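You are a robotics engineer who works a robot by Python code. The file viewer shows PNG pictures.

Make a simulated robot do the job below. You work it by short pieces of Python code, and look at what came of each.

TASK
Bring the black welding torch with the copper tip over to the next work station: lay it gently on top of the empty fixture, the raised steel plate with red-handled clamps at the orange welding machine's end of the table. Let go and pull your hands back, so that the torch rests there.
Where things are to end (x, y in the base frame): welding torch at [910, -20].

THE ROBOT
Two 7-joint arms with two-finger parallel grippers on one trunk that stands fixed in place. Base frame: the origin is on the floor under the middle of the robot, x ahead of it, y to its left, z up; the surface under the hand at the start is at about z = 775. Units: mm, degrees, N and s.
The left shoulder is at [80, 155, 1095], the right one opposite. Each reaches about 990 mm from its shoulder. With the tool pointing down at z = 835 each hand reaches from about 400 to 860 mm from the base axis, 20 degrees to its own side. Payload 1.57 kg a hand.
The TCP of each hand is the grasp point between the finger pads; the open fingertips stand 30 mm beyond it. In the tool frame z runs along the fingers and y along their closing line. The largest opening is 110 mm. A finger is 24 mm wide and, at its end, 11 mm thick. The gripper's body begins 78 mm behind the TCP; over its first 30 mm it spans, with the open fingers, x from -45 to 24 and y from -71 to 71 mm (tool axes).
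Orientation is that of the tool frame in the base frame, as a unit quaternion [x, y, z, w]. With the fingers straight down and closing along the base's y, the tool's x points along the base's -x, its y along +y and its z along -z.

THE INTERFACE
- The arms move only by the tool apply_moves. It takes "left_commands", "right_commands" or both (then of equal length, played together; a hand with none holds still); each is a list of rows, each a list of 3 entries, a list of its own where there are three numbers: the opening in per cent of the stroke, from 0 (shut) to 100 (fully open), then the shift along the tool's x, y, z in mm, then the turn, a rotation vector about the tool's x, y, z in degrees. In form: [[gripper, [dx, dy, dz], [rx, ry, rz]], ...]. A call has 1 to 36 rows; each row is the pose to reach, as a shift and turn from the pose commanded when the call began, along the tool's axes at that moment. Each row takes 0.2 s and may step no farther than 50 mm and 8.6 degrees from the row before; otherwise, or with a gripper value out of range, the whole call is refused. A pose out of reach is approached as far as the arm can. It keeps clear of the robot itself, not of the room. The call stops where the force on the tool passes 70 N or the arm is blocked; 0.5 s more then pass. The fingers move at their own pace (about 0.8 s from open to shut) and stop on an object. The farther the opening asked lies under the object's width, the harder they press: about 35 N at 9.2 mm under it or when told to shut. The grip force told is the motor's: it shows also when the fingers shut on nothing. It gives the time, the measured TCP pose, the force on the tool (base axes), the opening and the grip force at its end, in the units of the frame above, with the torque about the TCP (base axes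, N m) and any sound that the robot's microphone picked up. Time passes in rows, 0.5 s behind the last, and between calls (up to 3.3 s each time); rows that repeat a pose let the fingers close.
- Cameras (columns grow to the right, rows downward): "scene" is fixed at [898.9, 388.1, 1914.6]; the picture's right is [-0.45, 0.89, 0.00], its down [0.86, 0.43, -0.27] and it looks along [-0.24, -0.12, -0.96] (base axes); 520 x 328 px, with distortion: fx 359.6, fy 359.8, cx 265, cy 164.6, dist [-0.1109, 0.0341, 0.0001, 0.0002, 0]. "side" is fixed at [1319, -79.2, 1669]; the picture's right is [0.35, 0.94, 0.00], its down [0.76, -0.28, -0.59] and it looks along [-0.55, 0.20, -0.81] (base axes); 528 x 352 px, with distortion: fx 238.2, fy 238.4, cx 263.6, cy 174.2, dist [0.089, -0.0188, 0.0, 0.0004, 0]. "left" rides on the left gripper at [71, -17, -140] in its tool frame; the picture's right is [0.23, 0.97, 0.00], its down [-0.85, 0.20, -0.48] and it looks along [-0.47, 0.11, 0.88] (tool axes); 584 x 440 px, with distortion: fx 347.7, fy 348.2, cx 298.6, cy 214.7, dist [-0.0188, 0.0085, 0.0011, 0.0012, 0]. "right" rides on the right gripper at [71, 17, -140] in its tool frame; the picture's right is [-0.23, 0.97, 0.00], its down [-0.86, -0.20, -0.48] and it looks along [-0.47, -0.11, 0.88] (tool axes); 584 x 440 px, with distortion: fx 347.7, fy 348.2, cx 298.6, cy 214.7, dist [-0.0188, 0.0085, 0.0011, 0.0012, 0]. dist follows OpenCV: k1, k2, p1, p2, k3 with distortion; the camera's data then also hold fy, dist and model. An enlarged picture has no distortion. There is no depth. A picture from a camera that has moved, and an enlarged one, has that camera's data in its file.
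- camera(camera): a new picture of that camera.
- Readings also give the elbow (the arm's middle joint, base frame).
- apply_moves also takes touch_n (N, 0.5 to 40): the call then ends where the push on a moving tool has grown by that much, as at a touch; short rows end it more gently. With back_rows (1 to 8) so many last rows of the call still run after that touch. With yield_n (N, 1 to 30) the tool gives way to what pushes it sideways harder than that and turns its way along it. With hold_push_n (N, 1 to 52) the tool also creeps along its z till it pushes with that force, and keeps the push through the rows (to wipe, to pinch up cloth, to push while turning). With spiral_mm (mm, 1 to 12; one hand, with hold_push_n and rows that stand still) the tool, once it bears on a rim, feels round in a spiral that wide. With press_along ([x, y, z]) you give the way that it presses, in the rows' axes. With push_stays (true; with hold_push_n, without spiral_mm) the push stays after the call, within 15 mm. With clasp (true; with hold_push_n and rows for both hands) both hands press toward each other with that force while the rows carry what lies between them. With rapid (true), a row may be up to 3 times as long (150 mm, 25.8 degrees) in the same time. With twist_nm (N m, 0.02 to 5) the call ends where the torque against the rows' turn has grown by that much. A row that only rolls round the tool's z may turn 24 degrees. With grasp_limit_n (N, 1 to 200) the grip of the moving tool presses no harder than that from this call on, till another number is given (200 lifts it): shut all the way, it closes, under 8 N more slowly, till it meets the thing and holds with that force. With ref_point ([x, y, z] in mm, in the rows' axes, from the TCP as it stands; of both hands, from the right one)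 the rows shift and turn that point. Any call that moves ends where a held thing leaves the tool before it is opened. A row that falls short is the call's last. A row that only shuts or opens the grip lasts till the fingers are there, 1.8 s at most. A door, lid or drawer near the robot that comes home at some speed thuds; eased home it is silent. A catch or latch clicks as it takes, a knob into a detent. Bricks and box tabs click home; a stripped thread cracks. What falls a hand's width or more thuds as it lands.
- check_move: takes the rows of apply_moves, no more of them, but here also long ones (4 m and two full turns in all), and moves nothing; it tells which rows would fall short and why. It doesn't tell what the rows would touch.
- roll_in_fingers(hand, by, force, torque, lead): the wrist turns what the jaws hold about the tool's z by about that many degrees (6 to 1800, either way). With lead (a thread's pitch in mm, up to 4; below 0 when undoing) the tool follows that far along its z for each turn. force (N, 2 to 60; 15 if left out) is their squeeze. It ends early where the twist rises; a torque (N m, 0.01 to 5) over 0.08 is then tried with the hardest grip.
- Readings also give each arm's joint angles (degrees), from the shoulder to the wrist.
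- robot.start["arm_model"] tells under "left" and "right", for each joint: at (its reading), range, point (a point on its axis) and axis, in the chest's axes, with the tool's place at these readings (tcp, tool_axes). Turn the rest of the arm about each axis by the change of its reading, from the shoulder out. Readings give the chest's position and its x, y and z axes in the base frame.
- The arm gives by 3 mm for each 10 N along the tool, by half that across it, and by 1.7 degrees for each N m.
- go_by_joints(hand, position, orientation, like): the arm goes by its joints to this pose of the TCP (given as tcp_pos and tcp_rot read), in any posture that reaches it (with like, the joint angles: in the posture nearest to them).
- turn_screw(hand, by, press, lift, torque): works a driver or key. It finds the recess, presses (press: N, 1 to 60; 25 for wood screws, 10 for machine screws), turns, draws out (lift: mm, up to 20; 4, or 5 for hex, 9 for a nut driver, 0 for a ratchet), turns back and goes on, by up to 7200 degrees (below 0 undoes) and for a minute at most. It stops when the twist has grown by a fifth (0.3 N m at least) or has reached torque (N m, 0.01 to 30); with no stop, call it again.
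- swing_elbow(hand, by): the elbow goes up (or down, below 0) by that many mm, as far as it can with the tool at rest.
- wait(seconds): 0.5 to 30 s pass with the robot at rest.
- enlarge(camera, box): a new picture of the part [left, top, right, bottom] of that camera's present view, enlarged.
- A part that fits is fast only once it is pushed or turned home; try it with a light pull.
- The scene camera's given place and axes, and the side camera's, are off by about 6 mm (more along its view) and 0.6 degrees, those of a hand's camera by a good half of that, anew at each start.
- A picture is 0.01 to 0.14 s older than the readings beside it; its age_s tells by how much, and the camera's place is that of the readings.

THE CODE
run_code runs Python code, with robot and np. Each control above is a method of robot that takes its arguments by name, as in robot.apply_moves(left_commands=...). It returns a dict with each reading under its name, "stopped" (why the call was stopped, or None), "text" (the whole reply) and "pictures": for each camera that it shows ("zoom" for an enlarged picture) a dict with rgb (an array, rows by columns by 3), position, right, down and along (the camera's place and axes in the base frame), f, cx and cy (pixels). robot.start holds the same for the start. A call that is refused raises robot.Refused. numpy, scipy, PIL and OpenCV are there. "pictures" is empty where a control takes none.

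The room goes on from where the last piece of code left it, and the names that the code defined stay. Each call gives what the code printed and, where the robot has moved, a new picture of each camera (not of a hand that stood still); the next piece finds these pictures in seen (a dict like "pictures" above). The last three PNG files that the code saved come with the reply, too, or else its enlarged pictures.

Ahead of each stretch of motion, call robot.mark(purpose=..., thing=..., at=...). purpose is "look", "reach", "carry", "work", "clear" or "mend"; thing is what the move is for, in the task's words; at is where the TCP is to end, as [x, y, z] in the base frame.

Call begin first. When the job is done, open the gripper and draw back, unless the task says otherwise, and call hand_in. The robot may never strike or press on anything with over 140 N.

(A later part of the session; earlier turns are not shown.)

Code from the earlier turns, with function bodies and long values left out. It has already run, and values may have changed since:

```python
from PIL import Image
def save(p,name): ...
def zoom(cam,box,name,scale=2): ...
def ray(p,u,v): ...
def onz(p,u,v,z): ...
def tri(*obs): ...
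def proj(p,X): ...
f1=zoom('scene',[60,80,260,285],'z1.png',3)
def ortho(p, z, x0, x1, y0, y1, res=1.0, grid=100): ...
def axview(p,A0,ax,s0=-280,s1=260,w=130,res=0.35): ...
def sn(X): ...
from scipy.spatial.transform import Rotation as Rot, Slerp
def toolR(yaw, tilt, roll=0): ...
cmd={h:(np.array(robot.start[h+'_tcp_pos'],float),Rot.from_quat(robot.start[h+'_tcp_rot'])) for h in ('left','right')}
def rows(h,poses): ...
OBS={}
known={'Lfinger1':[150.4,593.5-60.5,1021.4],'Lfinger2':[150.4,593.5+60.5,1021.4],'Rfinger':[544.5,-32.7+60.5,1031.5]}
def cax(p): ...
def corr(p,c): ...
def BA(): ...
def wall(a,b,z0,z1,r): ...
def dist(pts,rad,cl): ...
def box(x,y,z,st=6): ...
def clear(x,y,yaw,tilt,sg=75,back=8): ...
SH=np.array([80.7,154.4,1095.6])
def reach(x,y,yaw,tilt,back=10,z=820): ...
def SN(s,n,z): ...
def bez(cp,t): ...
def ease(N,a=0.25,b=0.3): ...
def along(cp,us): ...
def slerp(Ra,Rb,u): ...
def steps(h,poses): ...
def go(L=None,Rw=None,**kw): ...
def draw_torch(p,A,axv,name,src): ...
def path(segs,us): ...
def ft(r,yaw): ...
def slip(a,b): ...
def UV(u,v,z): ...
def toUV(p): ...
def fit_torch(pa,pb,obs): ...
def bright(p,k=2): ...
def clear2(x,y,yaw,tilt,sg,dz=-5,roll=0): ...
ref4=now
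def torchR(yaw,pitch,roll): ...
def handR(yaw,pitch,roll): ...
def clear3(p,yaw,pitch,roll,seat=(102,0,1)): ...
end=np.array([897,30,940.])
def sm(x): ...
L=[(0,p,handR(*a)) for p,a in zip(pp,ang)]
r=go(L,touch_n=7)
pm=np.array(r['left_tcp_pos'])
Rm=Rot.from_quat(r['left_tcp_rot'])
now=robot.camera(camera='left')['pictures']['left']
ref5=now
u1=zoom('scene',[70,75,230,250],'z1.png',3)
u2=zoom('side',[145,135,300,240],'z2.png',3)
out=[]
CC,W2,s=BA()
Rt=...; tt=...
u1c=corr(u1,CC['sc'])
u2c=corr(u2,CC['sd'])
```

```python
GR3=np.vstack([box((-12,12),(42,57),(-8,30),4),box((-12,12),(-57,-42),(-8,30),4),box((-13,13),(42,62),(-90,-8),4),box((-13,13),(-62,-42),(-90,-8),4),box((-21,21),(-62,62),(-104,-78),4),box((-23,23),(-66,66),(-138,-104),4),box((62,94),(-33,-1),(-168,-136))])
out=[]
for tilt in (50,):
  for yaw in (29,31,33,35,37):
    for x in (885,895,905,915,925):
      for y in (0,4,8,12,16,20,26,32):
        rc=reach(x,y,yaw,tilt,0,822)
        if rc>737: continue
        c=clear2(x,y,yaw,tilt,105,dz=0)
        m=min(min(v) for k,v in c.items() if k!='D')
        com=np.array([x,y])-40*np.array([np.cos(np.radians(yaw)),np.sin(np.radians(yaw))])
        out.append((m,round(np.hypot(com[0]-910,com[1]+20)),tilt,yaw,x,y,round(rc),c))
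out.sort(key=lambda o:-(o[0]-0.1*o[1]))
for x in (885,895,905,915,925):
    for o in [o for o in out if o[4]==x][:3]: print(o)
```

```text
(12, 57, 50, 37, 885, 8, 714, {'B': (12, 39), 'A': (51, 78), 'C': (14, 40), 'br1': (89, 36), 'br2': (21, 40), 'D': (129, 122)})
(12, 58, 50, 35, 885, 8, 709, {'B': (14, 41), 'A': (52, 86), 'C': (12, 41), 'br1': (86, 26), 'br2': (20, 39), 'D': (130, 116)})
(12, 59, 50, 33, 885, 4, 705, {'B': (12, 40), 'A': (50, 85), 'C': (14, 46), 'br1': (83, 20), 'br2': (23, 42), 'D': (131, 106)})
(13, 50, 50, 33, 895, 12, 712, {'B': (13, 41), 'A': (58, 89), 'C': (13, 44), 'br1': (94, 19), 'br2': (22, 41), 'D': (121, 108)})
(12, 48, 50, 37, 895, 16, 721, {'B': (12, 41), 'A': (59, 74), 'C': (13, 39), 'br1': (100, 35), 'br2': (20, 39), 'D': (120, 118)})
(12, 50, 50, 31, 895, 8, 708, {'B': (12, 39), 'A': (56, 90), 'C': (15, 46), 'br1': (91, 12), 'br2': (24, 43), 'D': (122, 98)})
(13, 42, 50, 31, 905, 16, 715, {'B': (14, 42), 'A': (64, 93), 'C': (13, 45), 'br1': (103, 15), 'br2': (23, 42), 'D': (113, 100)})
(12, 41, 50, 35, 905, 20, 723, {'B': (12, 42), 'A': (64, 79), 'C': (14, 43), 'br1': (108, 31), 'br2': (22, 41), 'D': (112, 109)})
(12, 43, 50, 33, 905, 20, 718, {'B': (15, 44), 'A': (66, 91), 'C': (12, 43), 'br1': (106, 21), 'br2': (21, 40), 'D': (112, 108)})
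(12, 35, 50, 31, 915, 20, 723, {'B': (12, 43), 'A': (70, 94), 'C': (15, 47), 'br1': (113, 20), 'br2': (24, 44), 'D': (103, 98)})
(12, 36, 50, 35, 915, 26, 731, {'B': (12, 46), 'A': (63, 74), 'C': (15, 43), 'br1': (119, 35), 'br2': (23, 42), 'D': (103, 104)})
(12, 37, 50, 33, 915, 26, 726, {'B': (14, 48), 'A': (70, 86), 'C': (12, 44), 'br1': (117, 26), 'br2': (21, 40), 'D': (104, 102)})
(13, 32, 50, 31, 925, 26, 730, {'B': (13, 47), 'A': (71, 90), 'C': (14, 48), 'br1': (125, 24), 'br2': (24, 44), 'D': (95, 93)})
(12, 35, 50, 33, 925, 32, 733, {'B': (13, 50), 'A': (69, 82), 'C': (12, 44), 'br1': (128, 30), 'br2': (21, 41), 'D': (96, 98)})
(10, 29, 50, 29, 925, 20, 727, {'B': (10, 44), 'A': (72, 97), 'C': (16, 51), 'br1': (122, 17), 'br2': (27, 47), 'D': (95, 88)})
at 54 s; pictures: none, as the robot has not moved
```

```python
# angles below are those of the hand's frame with REL=49; the torch sits 1.4 deg more tail-down
p0=cmd['left'][0]
FIN=np.array([910,19,822.]);FY=32
mid=np.array([880,-36,930.]);end=FIN+[-2,-1,38]
us=ease(34,0.15,0.2)
pp=path([[p0,[893,-5,940],[880,-36,942],mid],[mid,[880,-36,915],[903,14,905],end]],us)
Ls=np.r_[0,np.cumsum(np.linalg.norm(np.diff([p0]+pp,axis=0),axis=1))];im_=int(np.argmin([np.linalg.norm(p-mid) for p in pp]));um=us[im_]
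ang=[]
for u in us:
    w=max(0,(u-um)/(1-um))
    ang.append((47+(FY-47)*sm((w-0.05)/0.75),21-2*sm(u/um)+(6-19)*sm((w-0.1)/0.9),-20+20*sm((w-0.1)/0.8)))
L=[(0,p,handR(*a)) for p,a in zip(pp,ang)]
print(Ls[-1],steps('left',L),[round(np.linalg.norm(p-R.apply([0,0,243])-SH)) for g,p,R in L][::3])
for p,a in list(zip(pp,ang))[1::2]: print(p.round(),np.round(a),clear3(p,*a,seat=(105,0,0)))
c=robot.check_move(left_commands=rows('left',L));print(c['text'])
```

```text
168.16824654508935 (np.float64(6.0), np.float64(3.6)) [719, 720, 721, 720, 719, 718, 718, 720, 721, 724, 724, 725]
[897.  28. 940.] [ 47.  21. -20.] {'B': (112, 80), 'A': (172, 132), 'C': (41, 59), 'br1': (206, 172), 'br2': (41, 61), 'D': (182, 173), 'plate': (112, 105)}
[896.  21. 940.] [ 47.  21. -20.] {'B': (106, 76), 'A': (169, 127), 'C': (43, 62), 'br1': (204, 172), 'br2': (44, 63), 'D': (182, 171), 'plate': (112, 105)}
[894.  10. 940.] [ 47.  21. -20.] {'B': (98, 70), 'A': (164, 119), 'C': (47, 65), 'br1': (201, 172), 'br2': (48, 66), 'D': (183, 168), 'plate': (112, 105)}
[891.  -2. 940.] [ 47.  20. -20.] {'B': (89, 64), 'A': (159, 111), 'C': (51, 68), 'br1': (197, 171), 'br2': (53, 69), 'D': (185, 163), 'plate': (112, 105)}
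[888. -14. 940.] [ 47.  20. -20.] {'B': (81, 57), 'A': (155, 102), 'C': (55, 71), 'br1': (193, 168), 'br2': (58, 72), 'D': (188, 159), 'plate': (112, 105)}
[884. -25. 938.] [ 47.  19. -20.] {'B': (72, 50), 'A': (151, 92), 'C': (58, 74), 'br1': (189, 164), 'br2': (63, 75), 'D': (190, 154), 'plate': (111, 104)}
[880. -35. 933.] [ 47.  19. -20.] {'B': (63, 41), 'A': (144, 81), 'C': (60, 74), 'br1': (181, 158), 'br2': (67, 76), 'D': (190, 148), 'plate': (105, 99)}
[882. -32. 923.] [ 47.  19. -20.] {'B': (56, 34), 'A': (135, 76), 'C': (56, 69), 'br1': (177, 153), 'br2': (62, 71), 'D': (182, 143), 'plate': (95, 89)}
[886. -24. 916.] [ 46.  19. -19.] {'B': (57, 33), 'A': (129, 77), 'C': (52, 66), 'br1': (172, 147), 'br2': (56, 68), 'D': (173, 140), 'plate': (88, 82)}
[890. -14. 909.] [ 43.  17. -16.] {'B': (58, 33), 'A': (121, 79), 'C': (45, 62), 'br1': (164, 131), 'br2': (51, 65), 'D': (165, 134), 'plate': (84, 76)}
[895.  -6. 902.] [ 39.  15. -12.] {'B': (58, 34), 'A': (111, 82), 'C': (38, 57), 'br1': (154, 108), 'br2': (45, 62), 'D': (157, 128), 'plate': (81, 70)}
[899.   3. 894.] [35. 12. -7.] {'B': (54, 34), 'A': (102, 87), 'C': (34, 49), 'br1': (144, 80), 'br2': (37, 56), 'D': (148, 122), 'plate': (78, 64)}
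[902.   9. 885.] [33.  9. -3.] {'B': (48, 34), 'A': (94, 89), 'C': (31, 41), 'br1': (134, 54), 'br2': (33, 49), 'D': (140, 117), 'plate': (73, 57)}
[905.  15. 875.] [32.  7. -0.] {'B': (43, 34), 'A': (85, 88), 'C': (28, 36), 'br1': (127, 36), 'br2': (29, 45), 'D': (132, 115), 'plate': (65, 48)}
[907.  17. 867.] [32.  6.  0.] {'B': (39, 34), 'A': (80, 87), 'C': (25, 33), 'br1': (123, 28), 'br2': (27, 43), 'D': (126, 113), 'plate': (58, 40)}
[908.  18. 862.] [32.  6.  0.] {'B': (37, 34), 'A': (78, 87), 'C': (23, 33), 'br1': (122, 25), 'br2': (25, 42), 'D': (123, 111), 'plate': (53, 35)}
[908.  18. 860.] [32  6  0] {'B': (36, 34), 'A': (77, 87), 'C': (23, 33), 'br1': (121, 24), 'br2': (25, 43), 'D': (122, 111), 'plate': (51, 34)}
every row is in reach
at 54 s; pictures: scene, side
```

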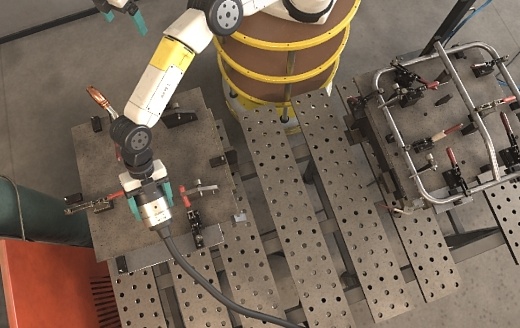

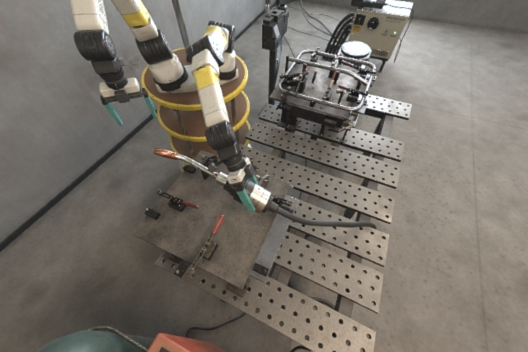

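```python
ang=[]
for u in us:
    w=max(0,(u-um)/(1-um))
    ang.append((47+(FY-47)*sm((w-0.05)/0.8),21-2*sm(u/um)+(11-19)*sm((w-0.2)/0.8),-20+20*sm((w-0.15)/0.85)))
L=[(0,p,handR(*a)) for p,a in zip(pp,ang)]
robot.mark(purpose='carry',thing='welding torch',at=FIN.tolist())
def tft(r):
    Rm=Rot.from_quat(r['left_tcp_rot']);print('tool F',Rm.inv().apply(r['left_force']).round(1),'T',Rm.inv().apply(r['left_torque']).round(2))
r=go(L[:im_+1],touch_n=5); tft(r)
if not r['stopped']:
    r=go(L[im_+1:]); tft(r); ft(r,FY)
pm=np.array(r['left_tcp_pos']);Rm=Rot.from_quat(r['left_tcp_rot'])
now=robot.camera(camera='left')['pictures']['left']
Image.fromarray(slip(ref5,now)).save('z1.png')
u1=zoom('scene',[70,85,230,270],'z2.png',3)
u2=zoom('side',[150,145,305,260],'z3.png',3)
```

```text
time: 58.2
left_tcp_pos: [880.0, -35.0, 927.0]
left_tcp_rot: [-0.477, 0.829, -0.017, 0.291]
left_force: [0.8, 6.5, -19.7]
left_torque: [0.42, 0.34, 0.89]
left_opening: 84.1
left_grasp_force: 35.1
left_joint angles: [-33.1, 75.0, -40.1, 41.7, 5.2, 48.1, 82.3]
left_elbow: [418.6, -20.9, 1197.7]
right_tcp_pos: [479.9, -282.0, 1060.8]
right_tcp_rot: [0.0, 1.0, 0.0, -0.001]
right_force: [0.0, 0.0, -0.5]
right_torque: [0.0, 0.04, -0.02]
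right_opening: 110.0
right_grasp_force: 0.1
right_joint angles: [2.4, 7.8, -11.7, 114.8, -8.9, 55.4, -9.1]
right_elbow: [170.2, -224.7, 1472.6]
left joints allow a turn about the tool's z of: [270.0, -100.0]
chest position: [85.6, -0.5, 1093.8]
chest axes: [[1.0, 0.0, -0.0049], [0.0, 1.0, 0.0007], [0.0049, -0.0007, 1.0]]
tool F [ 3.7  8.9 18.4] T [-0.85 -0.42 -0.44]
time: 62.6
left_tcp_pos: [908.3, 15.4, 858.6]
left_tcp_rot: [-0.263, 0.907, 0.097, 0.314]
left_force: [-0.4, 2.2, -17.5]
left_torque: [0.42, -0.02, 0.55]
left_opening: 84.1
left_grasp_force: 35.1
left_joint angles: [-26.4, 84.2, -38.7, 32.1, -3.2, 47.1, 59.8]
left_elbow: [443.0, 7.8, 1126.0]
right_tcp_pos: [479.8, -282.1, 1060.8]
right_tcp_rot: [0.0, 1.0, 0.0, -0.001]
right_force: [0.1, 0.4, -0.1]
right_torque: [0.01, -0.02, -0.01]
right_opening: 110.0
right_grasp_force: 0.0
right_joint angles: [2.4, 7.8, -11.7, 114.8, -8.9, 55.4, -9.1]
right_elbow: [170.2, -224.7, 1472.6]
left joints allow a turn about the tool's z of: [240.0, -120.0]
chest position: [85.4, -0.6, 1093.9]
chest axes: [[1.0, 0.0, -0.0047], [0.0, 1.0, 0.0008], [0.0047, -0.0008, 1.0]]
tool F [10.2  1.9 14.3] T [-0.61 -0.24 -0.22]
F(s,n,z) [  0.8   2.1 -17.5] T [ 0.35 -0.24  0.55]
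at 63 s; pictures: scene, left, side, z1.png, z2.png, z3.png
```

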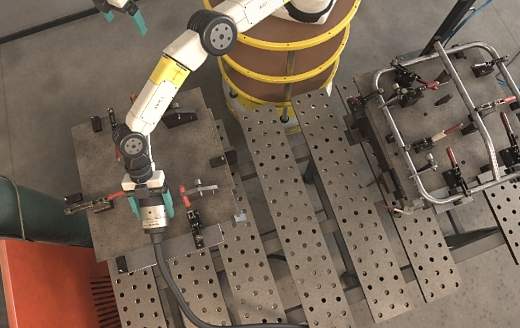

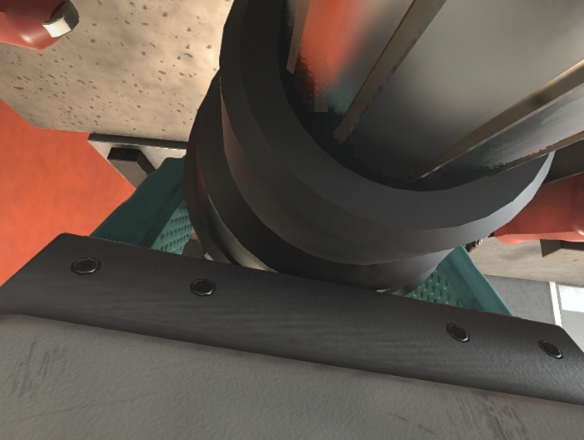

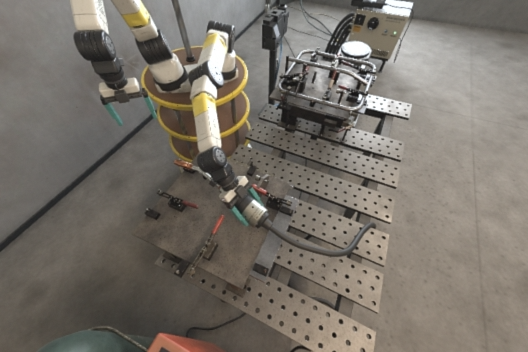

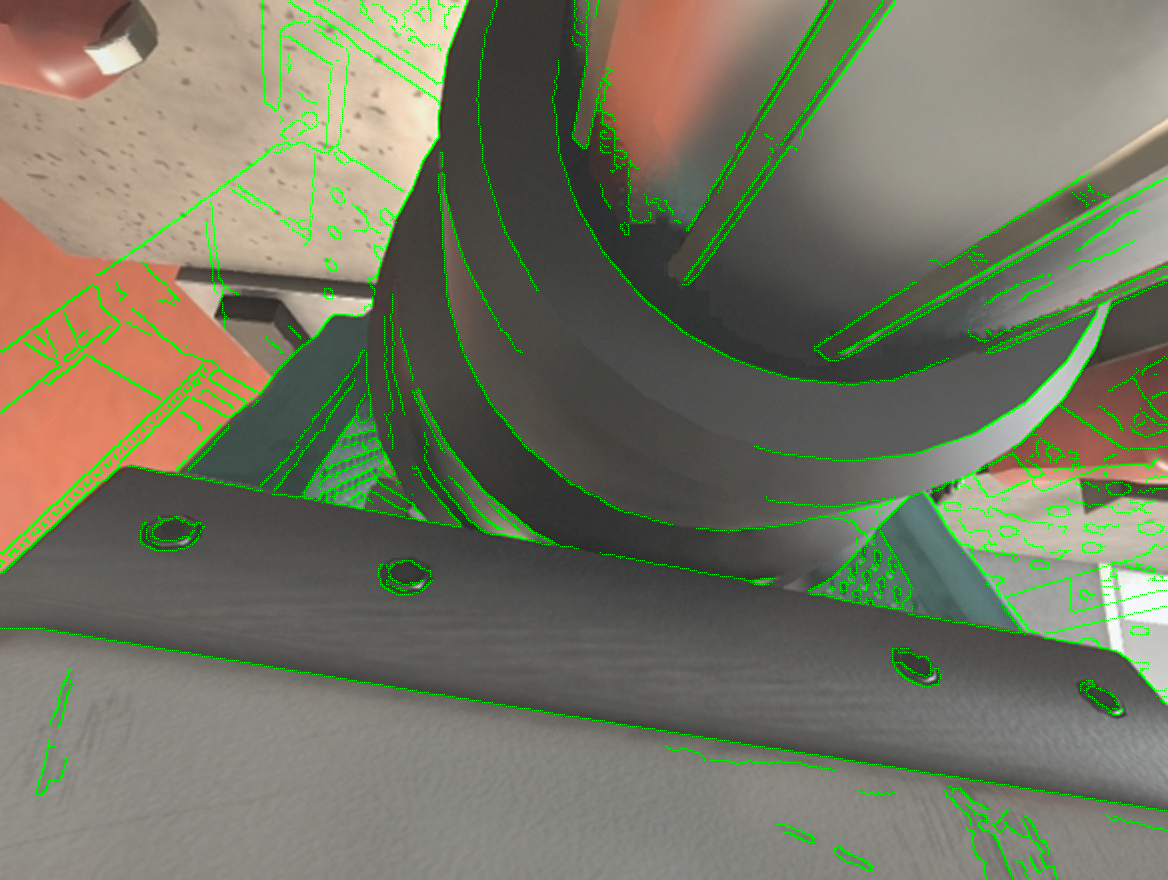

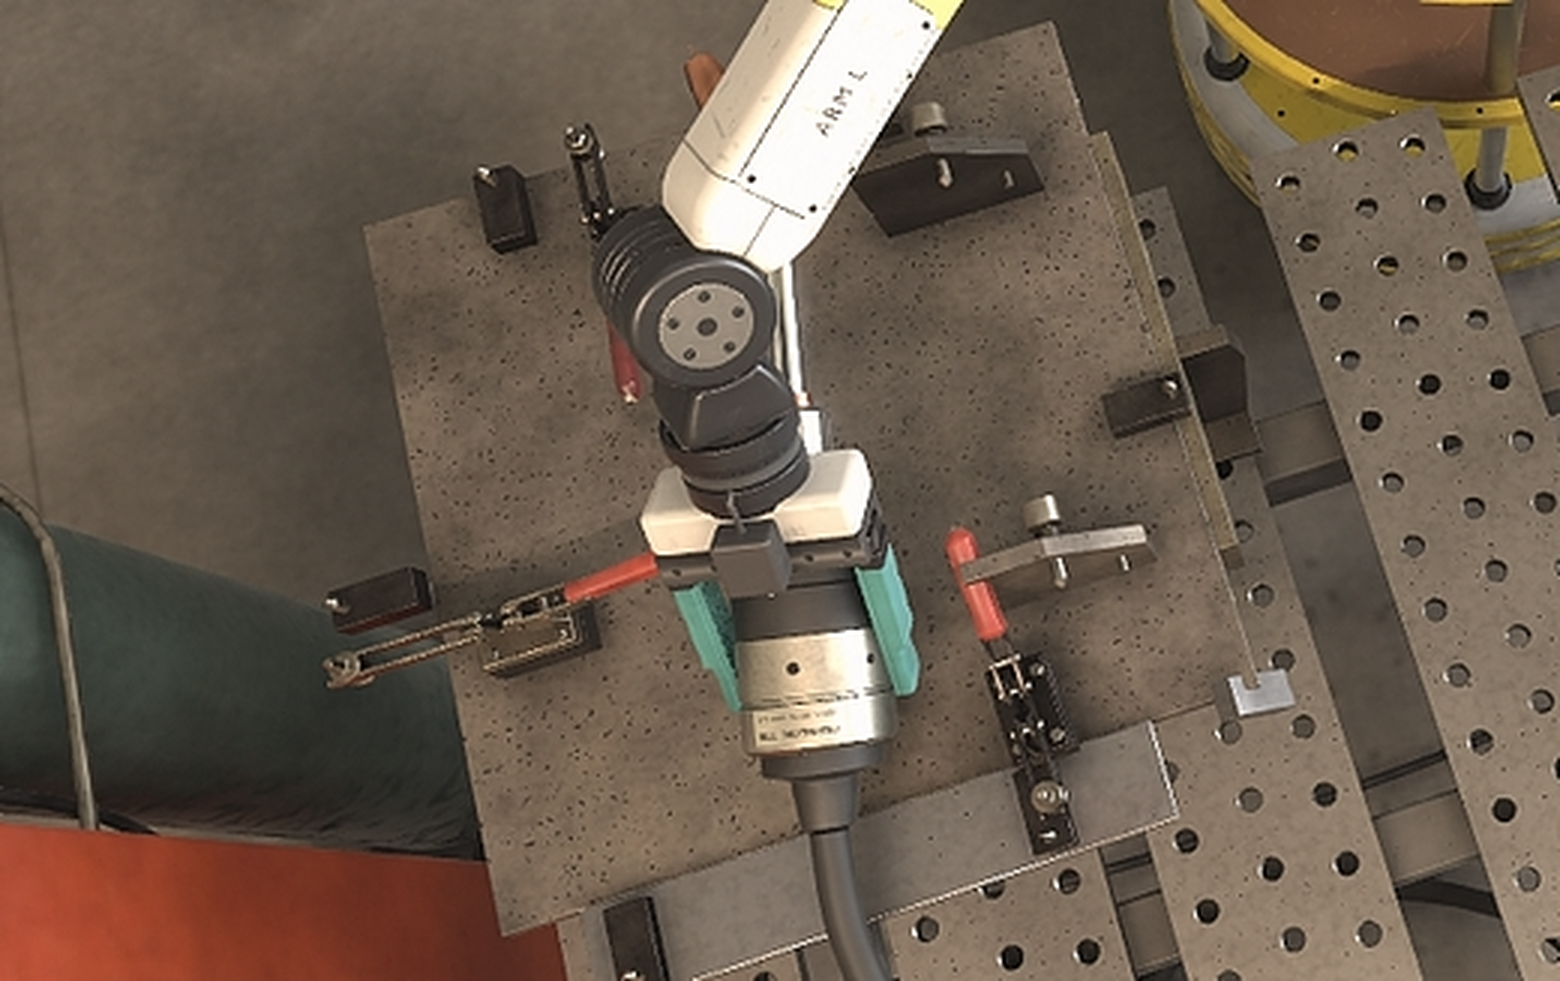

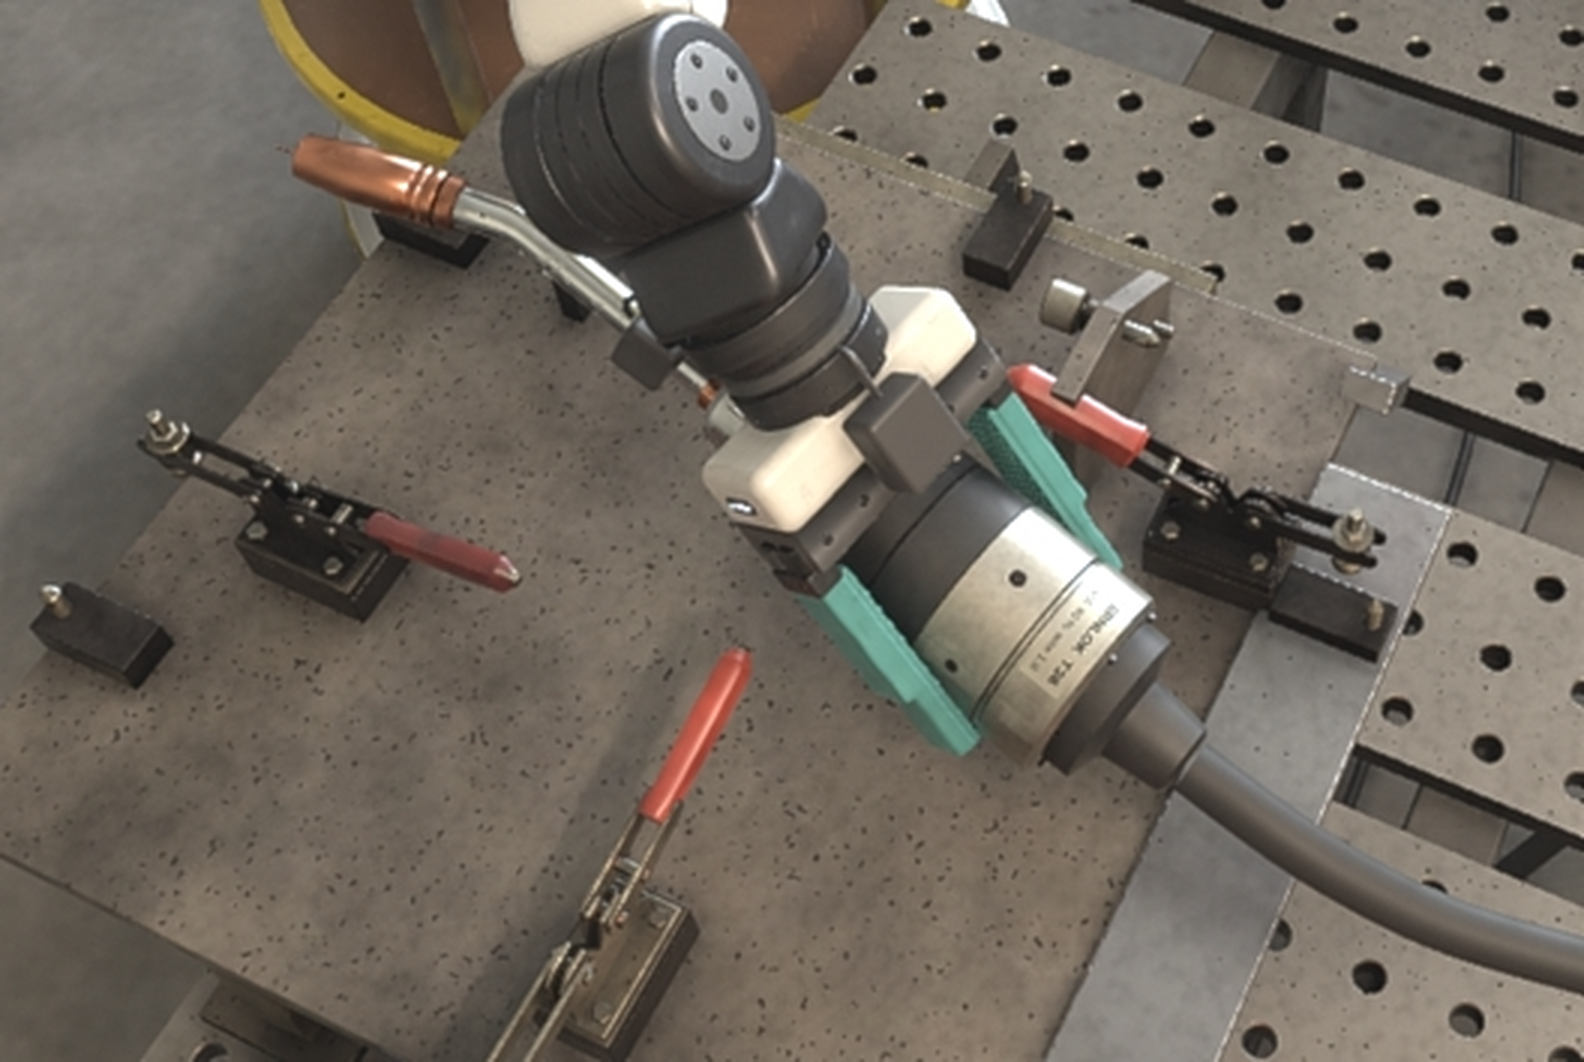

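```python
gb=corr(now,CC['l']);gb['scale']=2
print('B tip',proj(gb,W2['clampB tip']),tri((gb,128,38),(corr(u2,CC['sd']),743,651)),tri((gb,128,38),(corr(f1,CC['sc']),653,520)),W2['clampB tip'])
tt,Rt=fit_torch(u1,u2,{'screw1':((793,667),(1018,577)),'wire':((688,43),(277,149)),'cable':((829,826),(1187,757))})
print('TCP in torch',Rt.inv().apply(pm-tt).round(1),'rel tilt',np.degrees(np.arcsin(Rt.inv().apply(Rm.apply([0,0,1]))[0])))
print('hand give',(pm-cmd['left'][0]).round(1),(Rm*cmd['left'][1].inv()).as_rotvec(degrees=True).round(1), (Rm*toolR(0,50.3).inv()).as_euler('ZYX',degrees=True))
for c in [(908,22,35),(908,20,34),(906,21,36),(904,21,38),(900,20,40)]: print(c,clear2(*c,50.3,105,dz=0),reach(*c,50.3,0,822))
h2=zoom('side',[200,150,420,320],'z3.png',2)
```

```text
B tip [[83.29915133 54.7932612 ]] (array([886.2, -83.8, 854.2]), [1.4, 1.4]) (array([886.9, -84.6, 855. ]), [2.4, 2.4]) [887.56630037 -85.29244485 858.7124241 ]
screw1 [917.4  22.8 901.7] [0.8, 0.8]
wire [ 630.4 -211.8  936.7] [1.5, 1.5]
cable [986.9  67.7 843.6] [0.5, 0.5]
yaw,pitch,roll [33.4 11.4 -2.6] origin [822.1 -41.2 883.2] res [2.6 1.6 2.9]
TCP in torch [106.    0.   -3.8] rel tilt 49.72904789028078
hand give [ 0.3 -2.6 -1.4] [0.7 0.  0.6] [32.68673062 11.92734403  0.63222206]
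(908, 22, 35) {'B': (12, 44), 'A': (64, 78), 'C': (14, 43), 'br1': (111, 32), 'br2': (22, 41), 'D': (109, 108)} 725.2004236240324
(908, 20, 34) {'B': (12, 42), 'A': (65, 82), 'C': (14, 45), 'br1': (109, 28), 'br2': (23, 42), 'D': (109, 106)} 723.2546254206658
(906, 21, 36) {'B': (11, 42), 'A': (61, 73), 'C': (14, 42), 'br1': (110, 35), 'br2': (22, 41), 'D': (110, 110)} 726.3193577403905
(904, 21, 38) {'B': (10, 42), 'A': (56, 63), 'C': (15, 40), 'br1': (111, 43), 'br2': (22, 41), 'D': (112, 113)} 729.8664521989284
(900, 20, 40) {'B': (9, 40), 'A': (52, 55), 'C': (15, 37), 'br1': (111, 50), 'br2': (21, 41), 'D': (115, 118)} 732.0547270393906
at 63 s; pictures: z3.png
```

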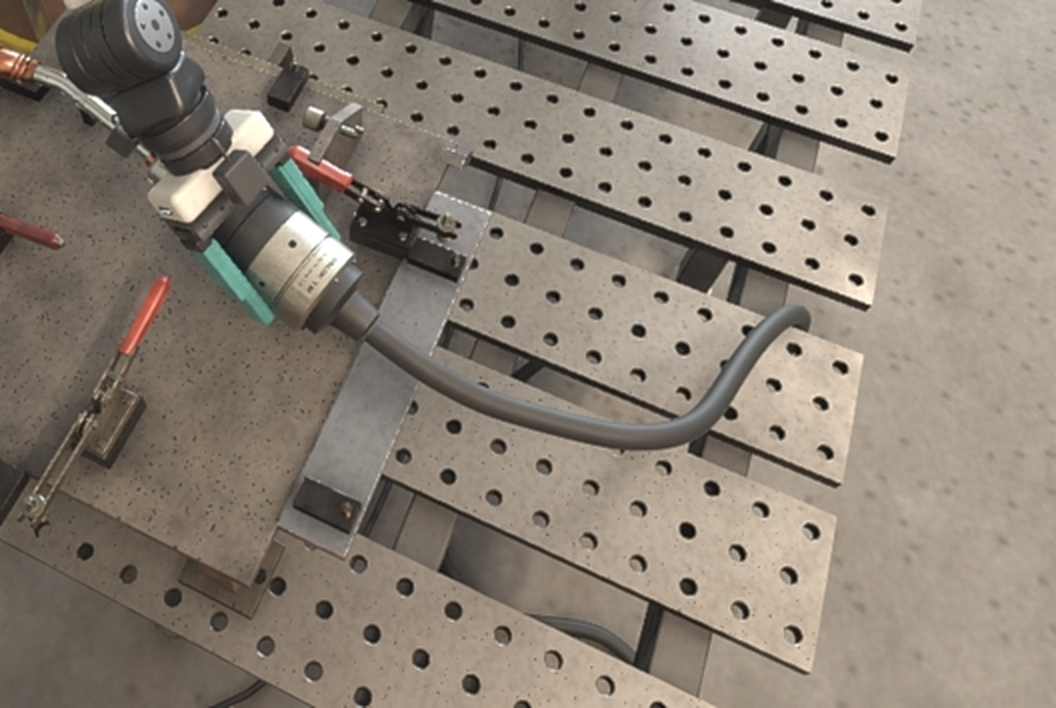

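```python
p0=cmd['left'][0]
FINc=np.array([907,25,820.]);FY2=34.8
L=[]
for u in ease(9,0.3,0.15):
    p=p0+(np.array([907,25,829])-p0)*u
    p[:2]=p0[:2]+(FINc[:2]-p0[:2])*sm(u/0.6)
    L.append((0,p,handR(FY+(FY2-FY)*u,11*(1-u),-0.3*u)))
Rf=L[-1][2]
L+=[(0,np.array([907,25,z]),Rf) for z in np.arange(827,806,-1.7)]
robot.mark(purpose='carry',thing='welding torch',at=FINc.tolist())
r=go(L,touch_n=10); tft(r); ft(r,35)
pm=np.array(r['left_tcp_pos']);Rm=Rot.from_quat(r['left_tcp_rot'])
print((Rm*toolR(0,50).inv()).as_euler('ZYX',degrees=True))
u1=zoom('scene',[70,85,230,270],'z2.png',3)
u2=zoom('side',[150,145,305,260],'z3.png',3)
```

```text
time: 67.1
left_tcp_pos: [905.6, 23.3, 817.6]
left_tcp_rot: [-0.281, 0.861, 0.132, 0.402]
left_force: [-1.4, 1.3, -16.9]
left_torque: [0.26, 0.0, 0.59]
left_opening: 84.1
left_grasp_force: 34.7
left_joint angles: [-32.6, 90.7, -50.6, 39.3, -7.0, 37.4, 77.3]
left_elbow: [426.5, -31.5, 1094.6]
right_tcp_pos: [479.1, -283.7, 1062.0]
right_tcp_rot: [0.0, 1.0, 0.0, -0.001]
right_force: [-0.3, 0.0, 0.2]
right_torque: [0.01, 0.0, 0.01]
right_opening: 110.0
right_grasp_force: 0.1
right_joint angles: [2.4, 7.9, -11.7, 114.8, -8.9, 55.4, -9.1]
right_elbow: [171.1, -229.7, 1469.7]
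left joints allow a turn about the tool's z of: [260.0, -110.0]
chest position: [84.4, -0.8, 1095.2]
chest axes: [[1.0, 0.0, -0.0046], [0.0, 1.0, 0.0009], [0.0046, -0.0009, 1.0]]
stopped in row 20 (left hand): the force on the tool changed by as much as was asked; the commanded pose now lies on the row's line, as far along as the tool got
tool F [13.2  1.9 10.6] T [-0.59 -0.15 -0.22]
F(s,n,z) [ -0.4   1.9 -16.9] T [ 0.21 -0.15  0.59]
[36.18656034 -0.08149412  0.07912288]
at 67 s; pictures: scene, left, side, z2.png, z3.png
```

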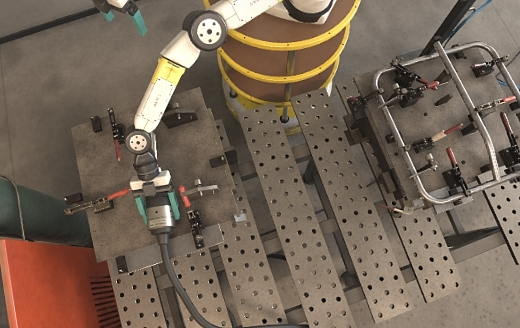

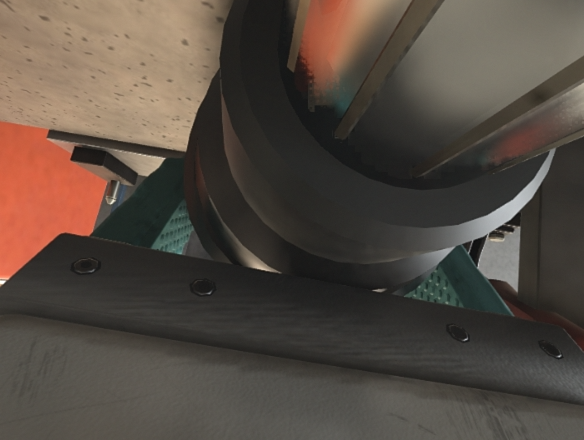

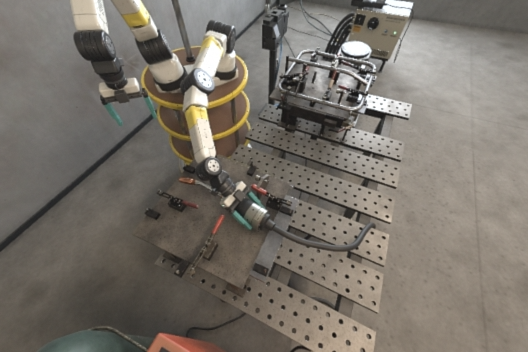

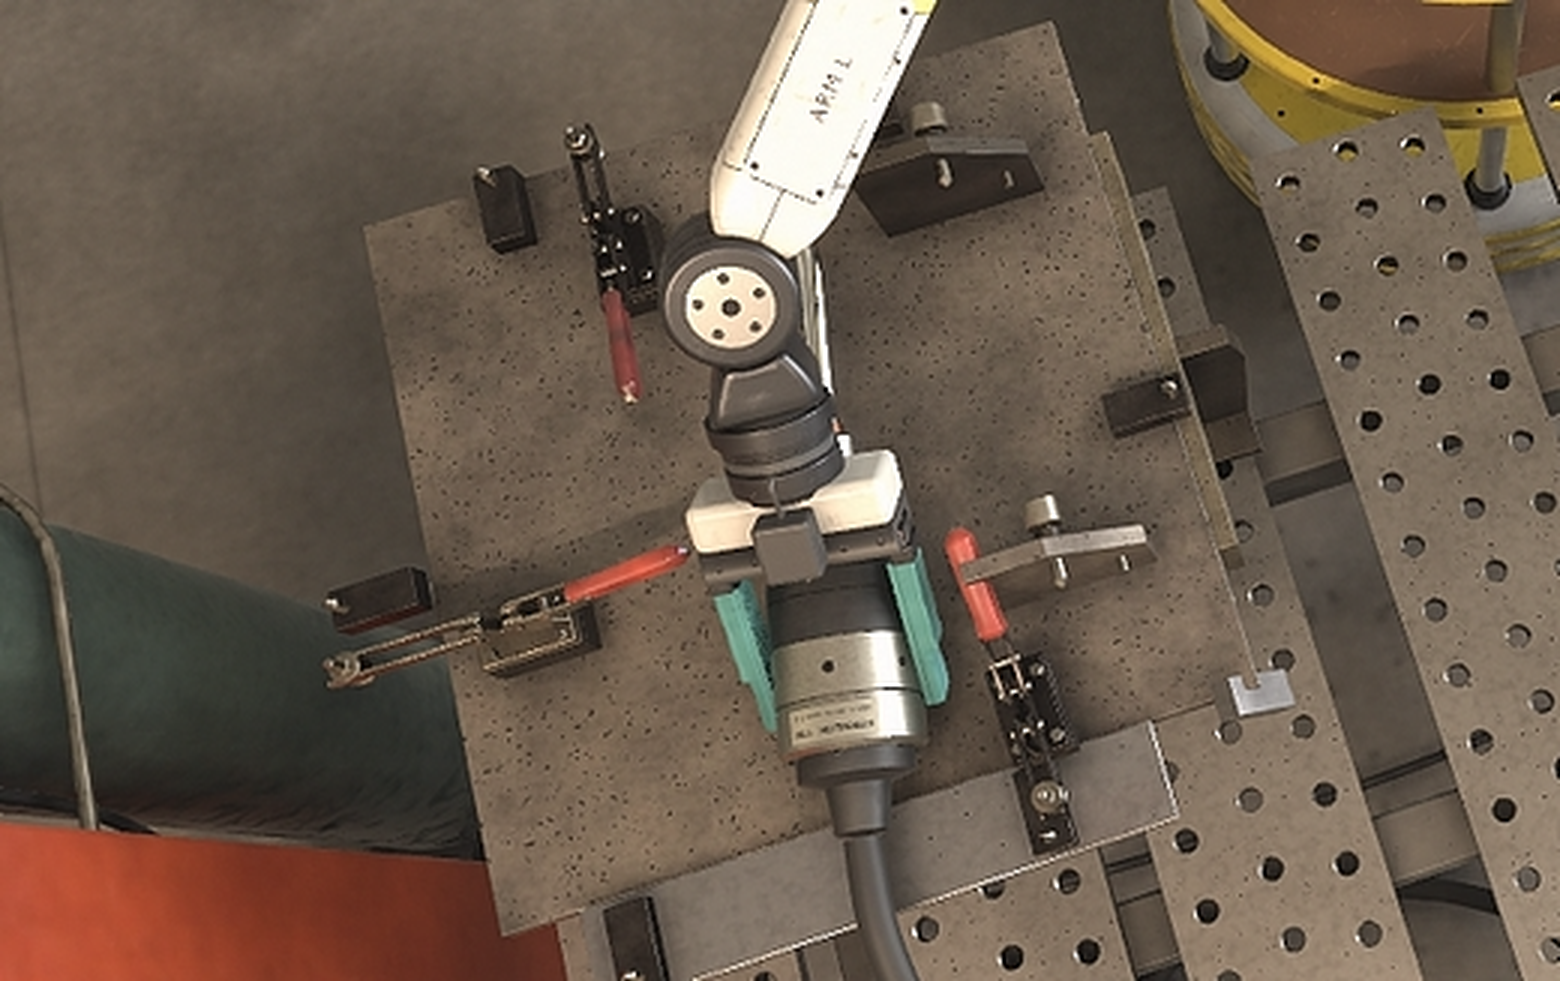

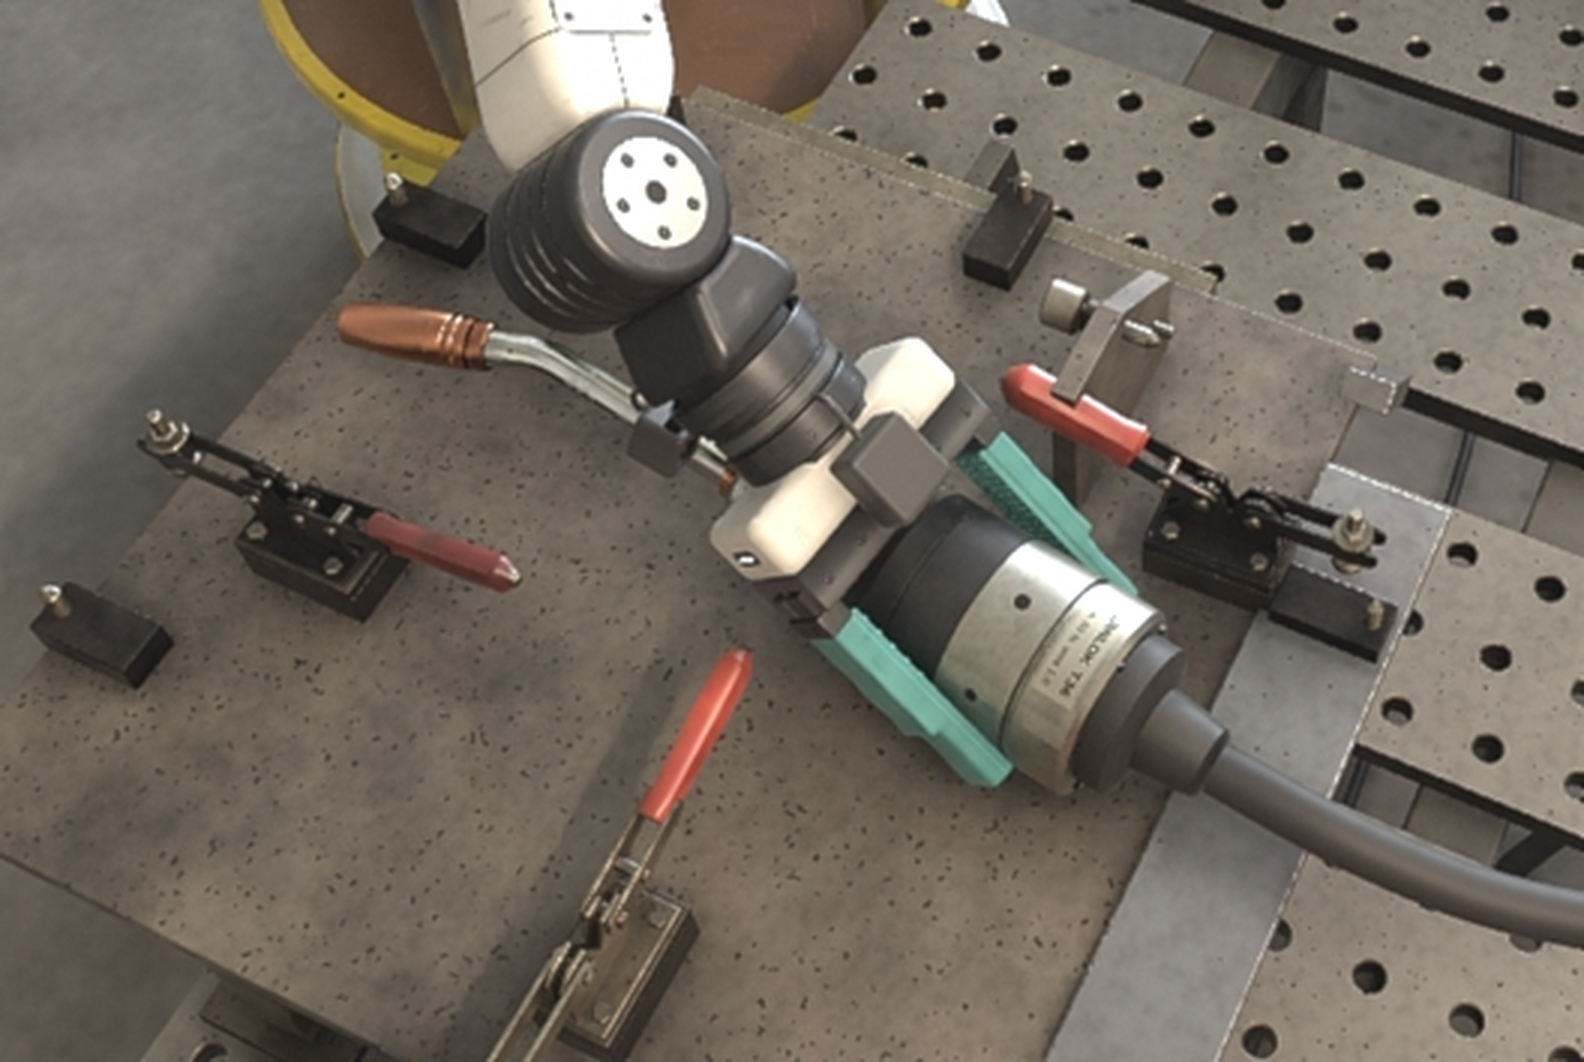

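```python
cmd['left']=(np.array([907,25,817.6]),Rf)
p0=cmd['left'][0]
L=[(0,p0-[0,0,2.5],Rf),(0,p0-[0,0,4.5],Rf),(84,p0-[0,0,4.5],Rf),(84,p0-[0,0,1],Rf)]
robot.mark(purpose='clear',thing='welding torch',at=(p0-[0,0,1]).round(1).tolist())
r=go(L); tft(r); ft(r,35)
w1=zoom('scene',[70,85,230,270],'z2.png',3)
w2=zoom('side',[150,145,305,260],'z3.png',3)
```

```text
time: 68.3
left_tcp_pos: [907.4, 21.9, 818.4]
left_tcp_rot: [-0.279, 0.866, 0.13, 0.395]
left_force: [1.9, -0.6, -1.7]
left_torque: [0.29, 0.15, 0.59]
left_opening: 95.2
left_grasp_force: 11.7
left_joint angles: [-31.7, 90.7, -49.7, 37.8, -6.9, 38.3, 76.0]
left_elbow: [428.9, -30.4, 1094.6]
right_tcp_pos: [479.2, -283.9, 1062.0]
right_tcp_rot: [0.0, 1.0, 0.0, -0.001]
right_force: [0.7, 0.3, -0.1]
right_torque: [0.02, -0.02, 0.01]
right_opening: 110.0
right_grasp_force: 0.1
right_joint angles: [2.4, 8.1, -11.7, 114.6, -8.9, 55.5, -9.1]
right_elbow: [171.0, -228.3, 1471.3]
left joints allow a turn about the tool's z of: [260.0, -110.0]
chest position: [84.3, -2.0, 1094.7]
chest axes: [[1.0, -0.0001, -0.0037], [0.0001, 1.0, 0.0011], [0.0037, -0.0011, 1.0]]
tool F [ 0.5 -1.6  2. ] T [-0.66 -0.05 -0.14]
F(s,n,z) [ 1.2 -1.6 -1.7] T [ 0.32 -0.04  0.59]
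at 69 s; pictures: scene, left, side, z2.png, z3.png
```

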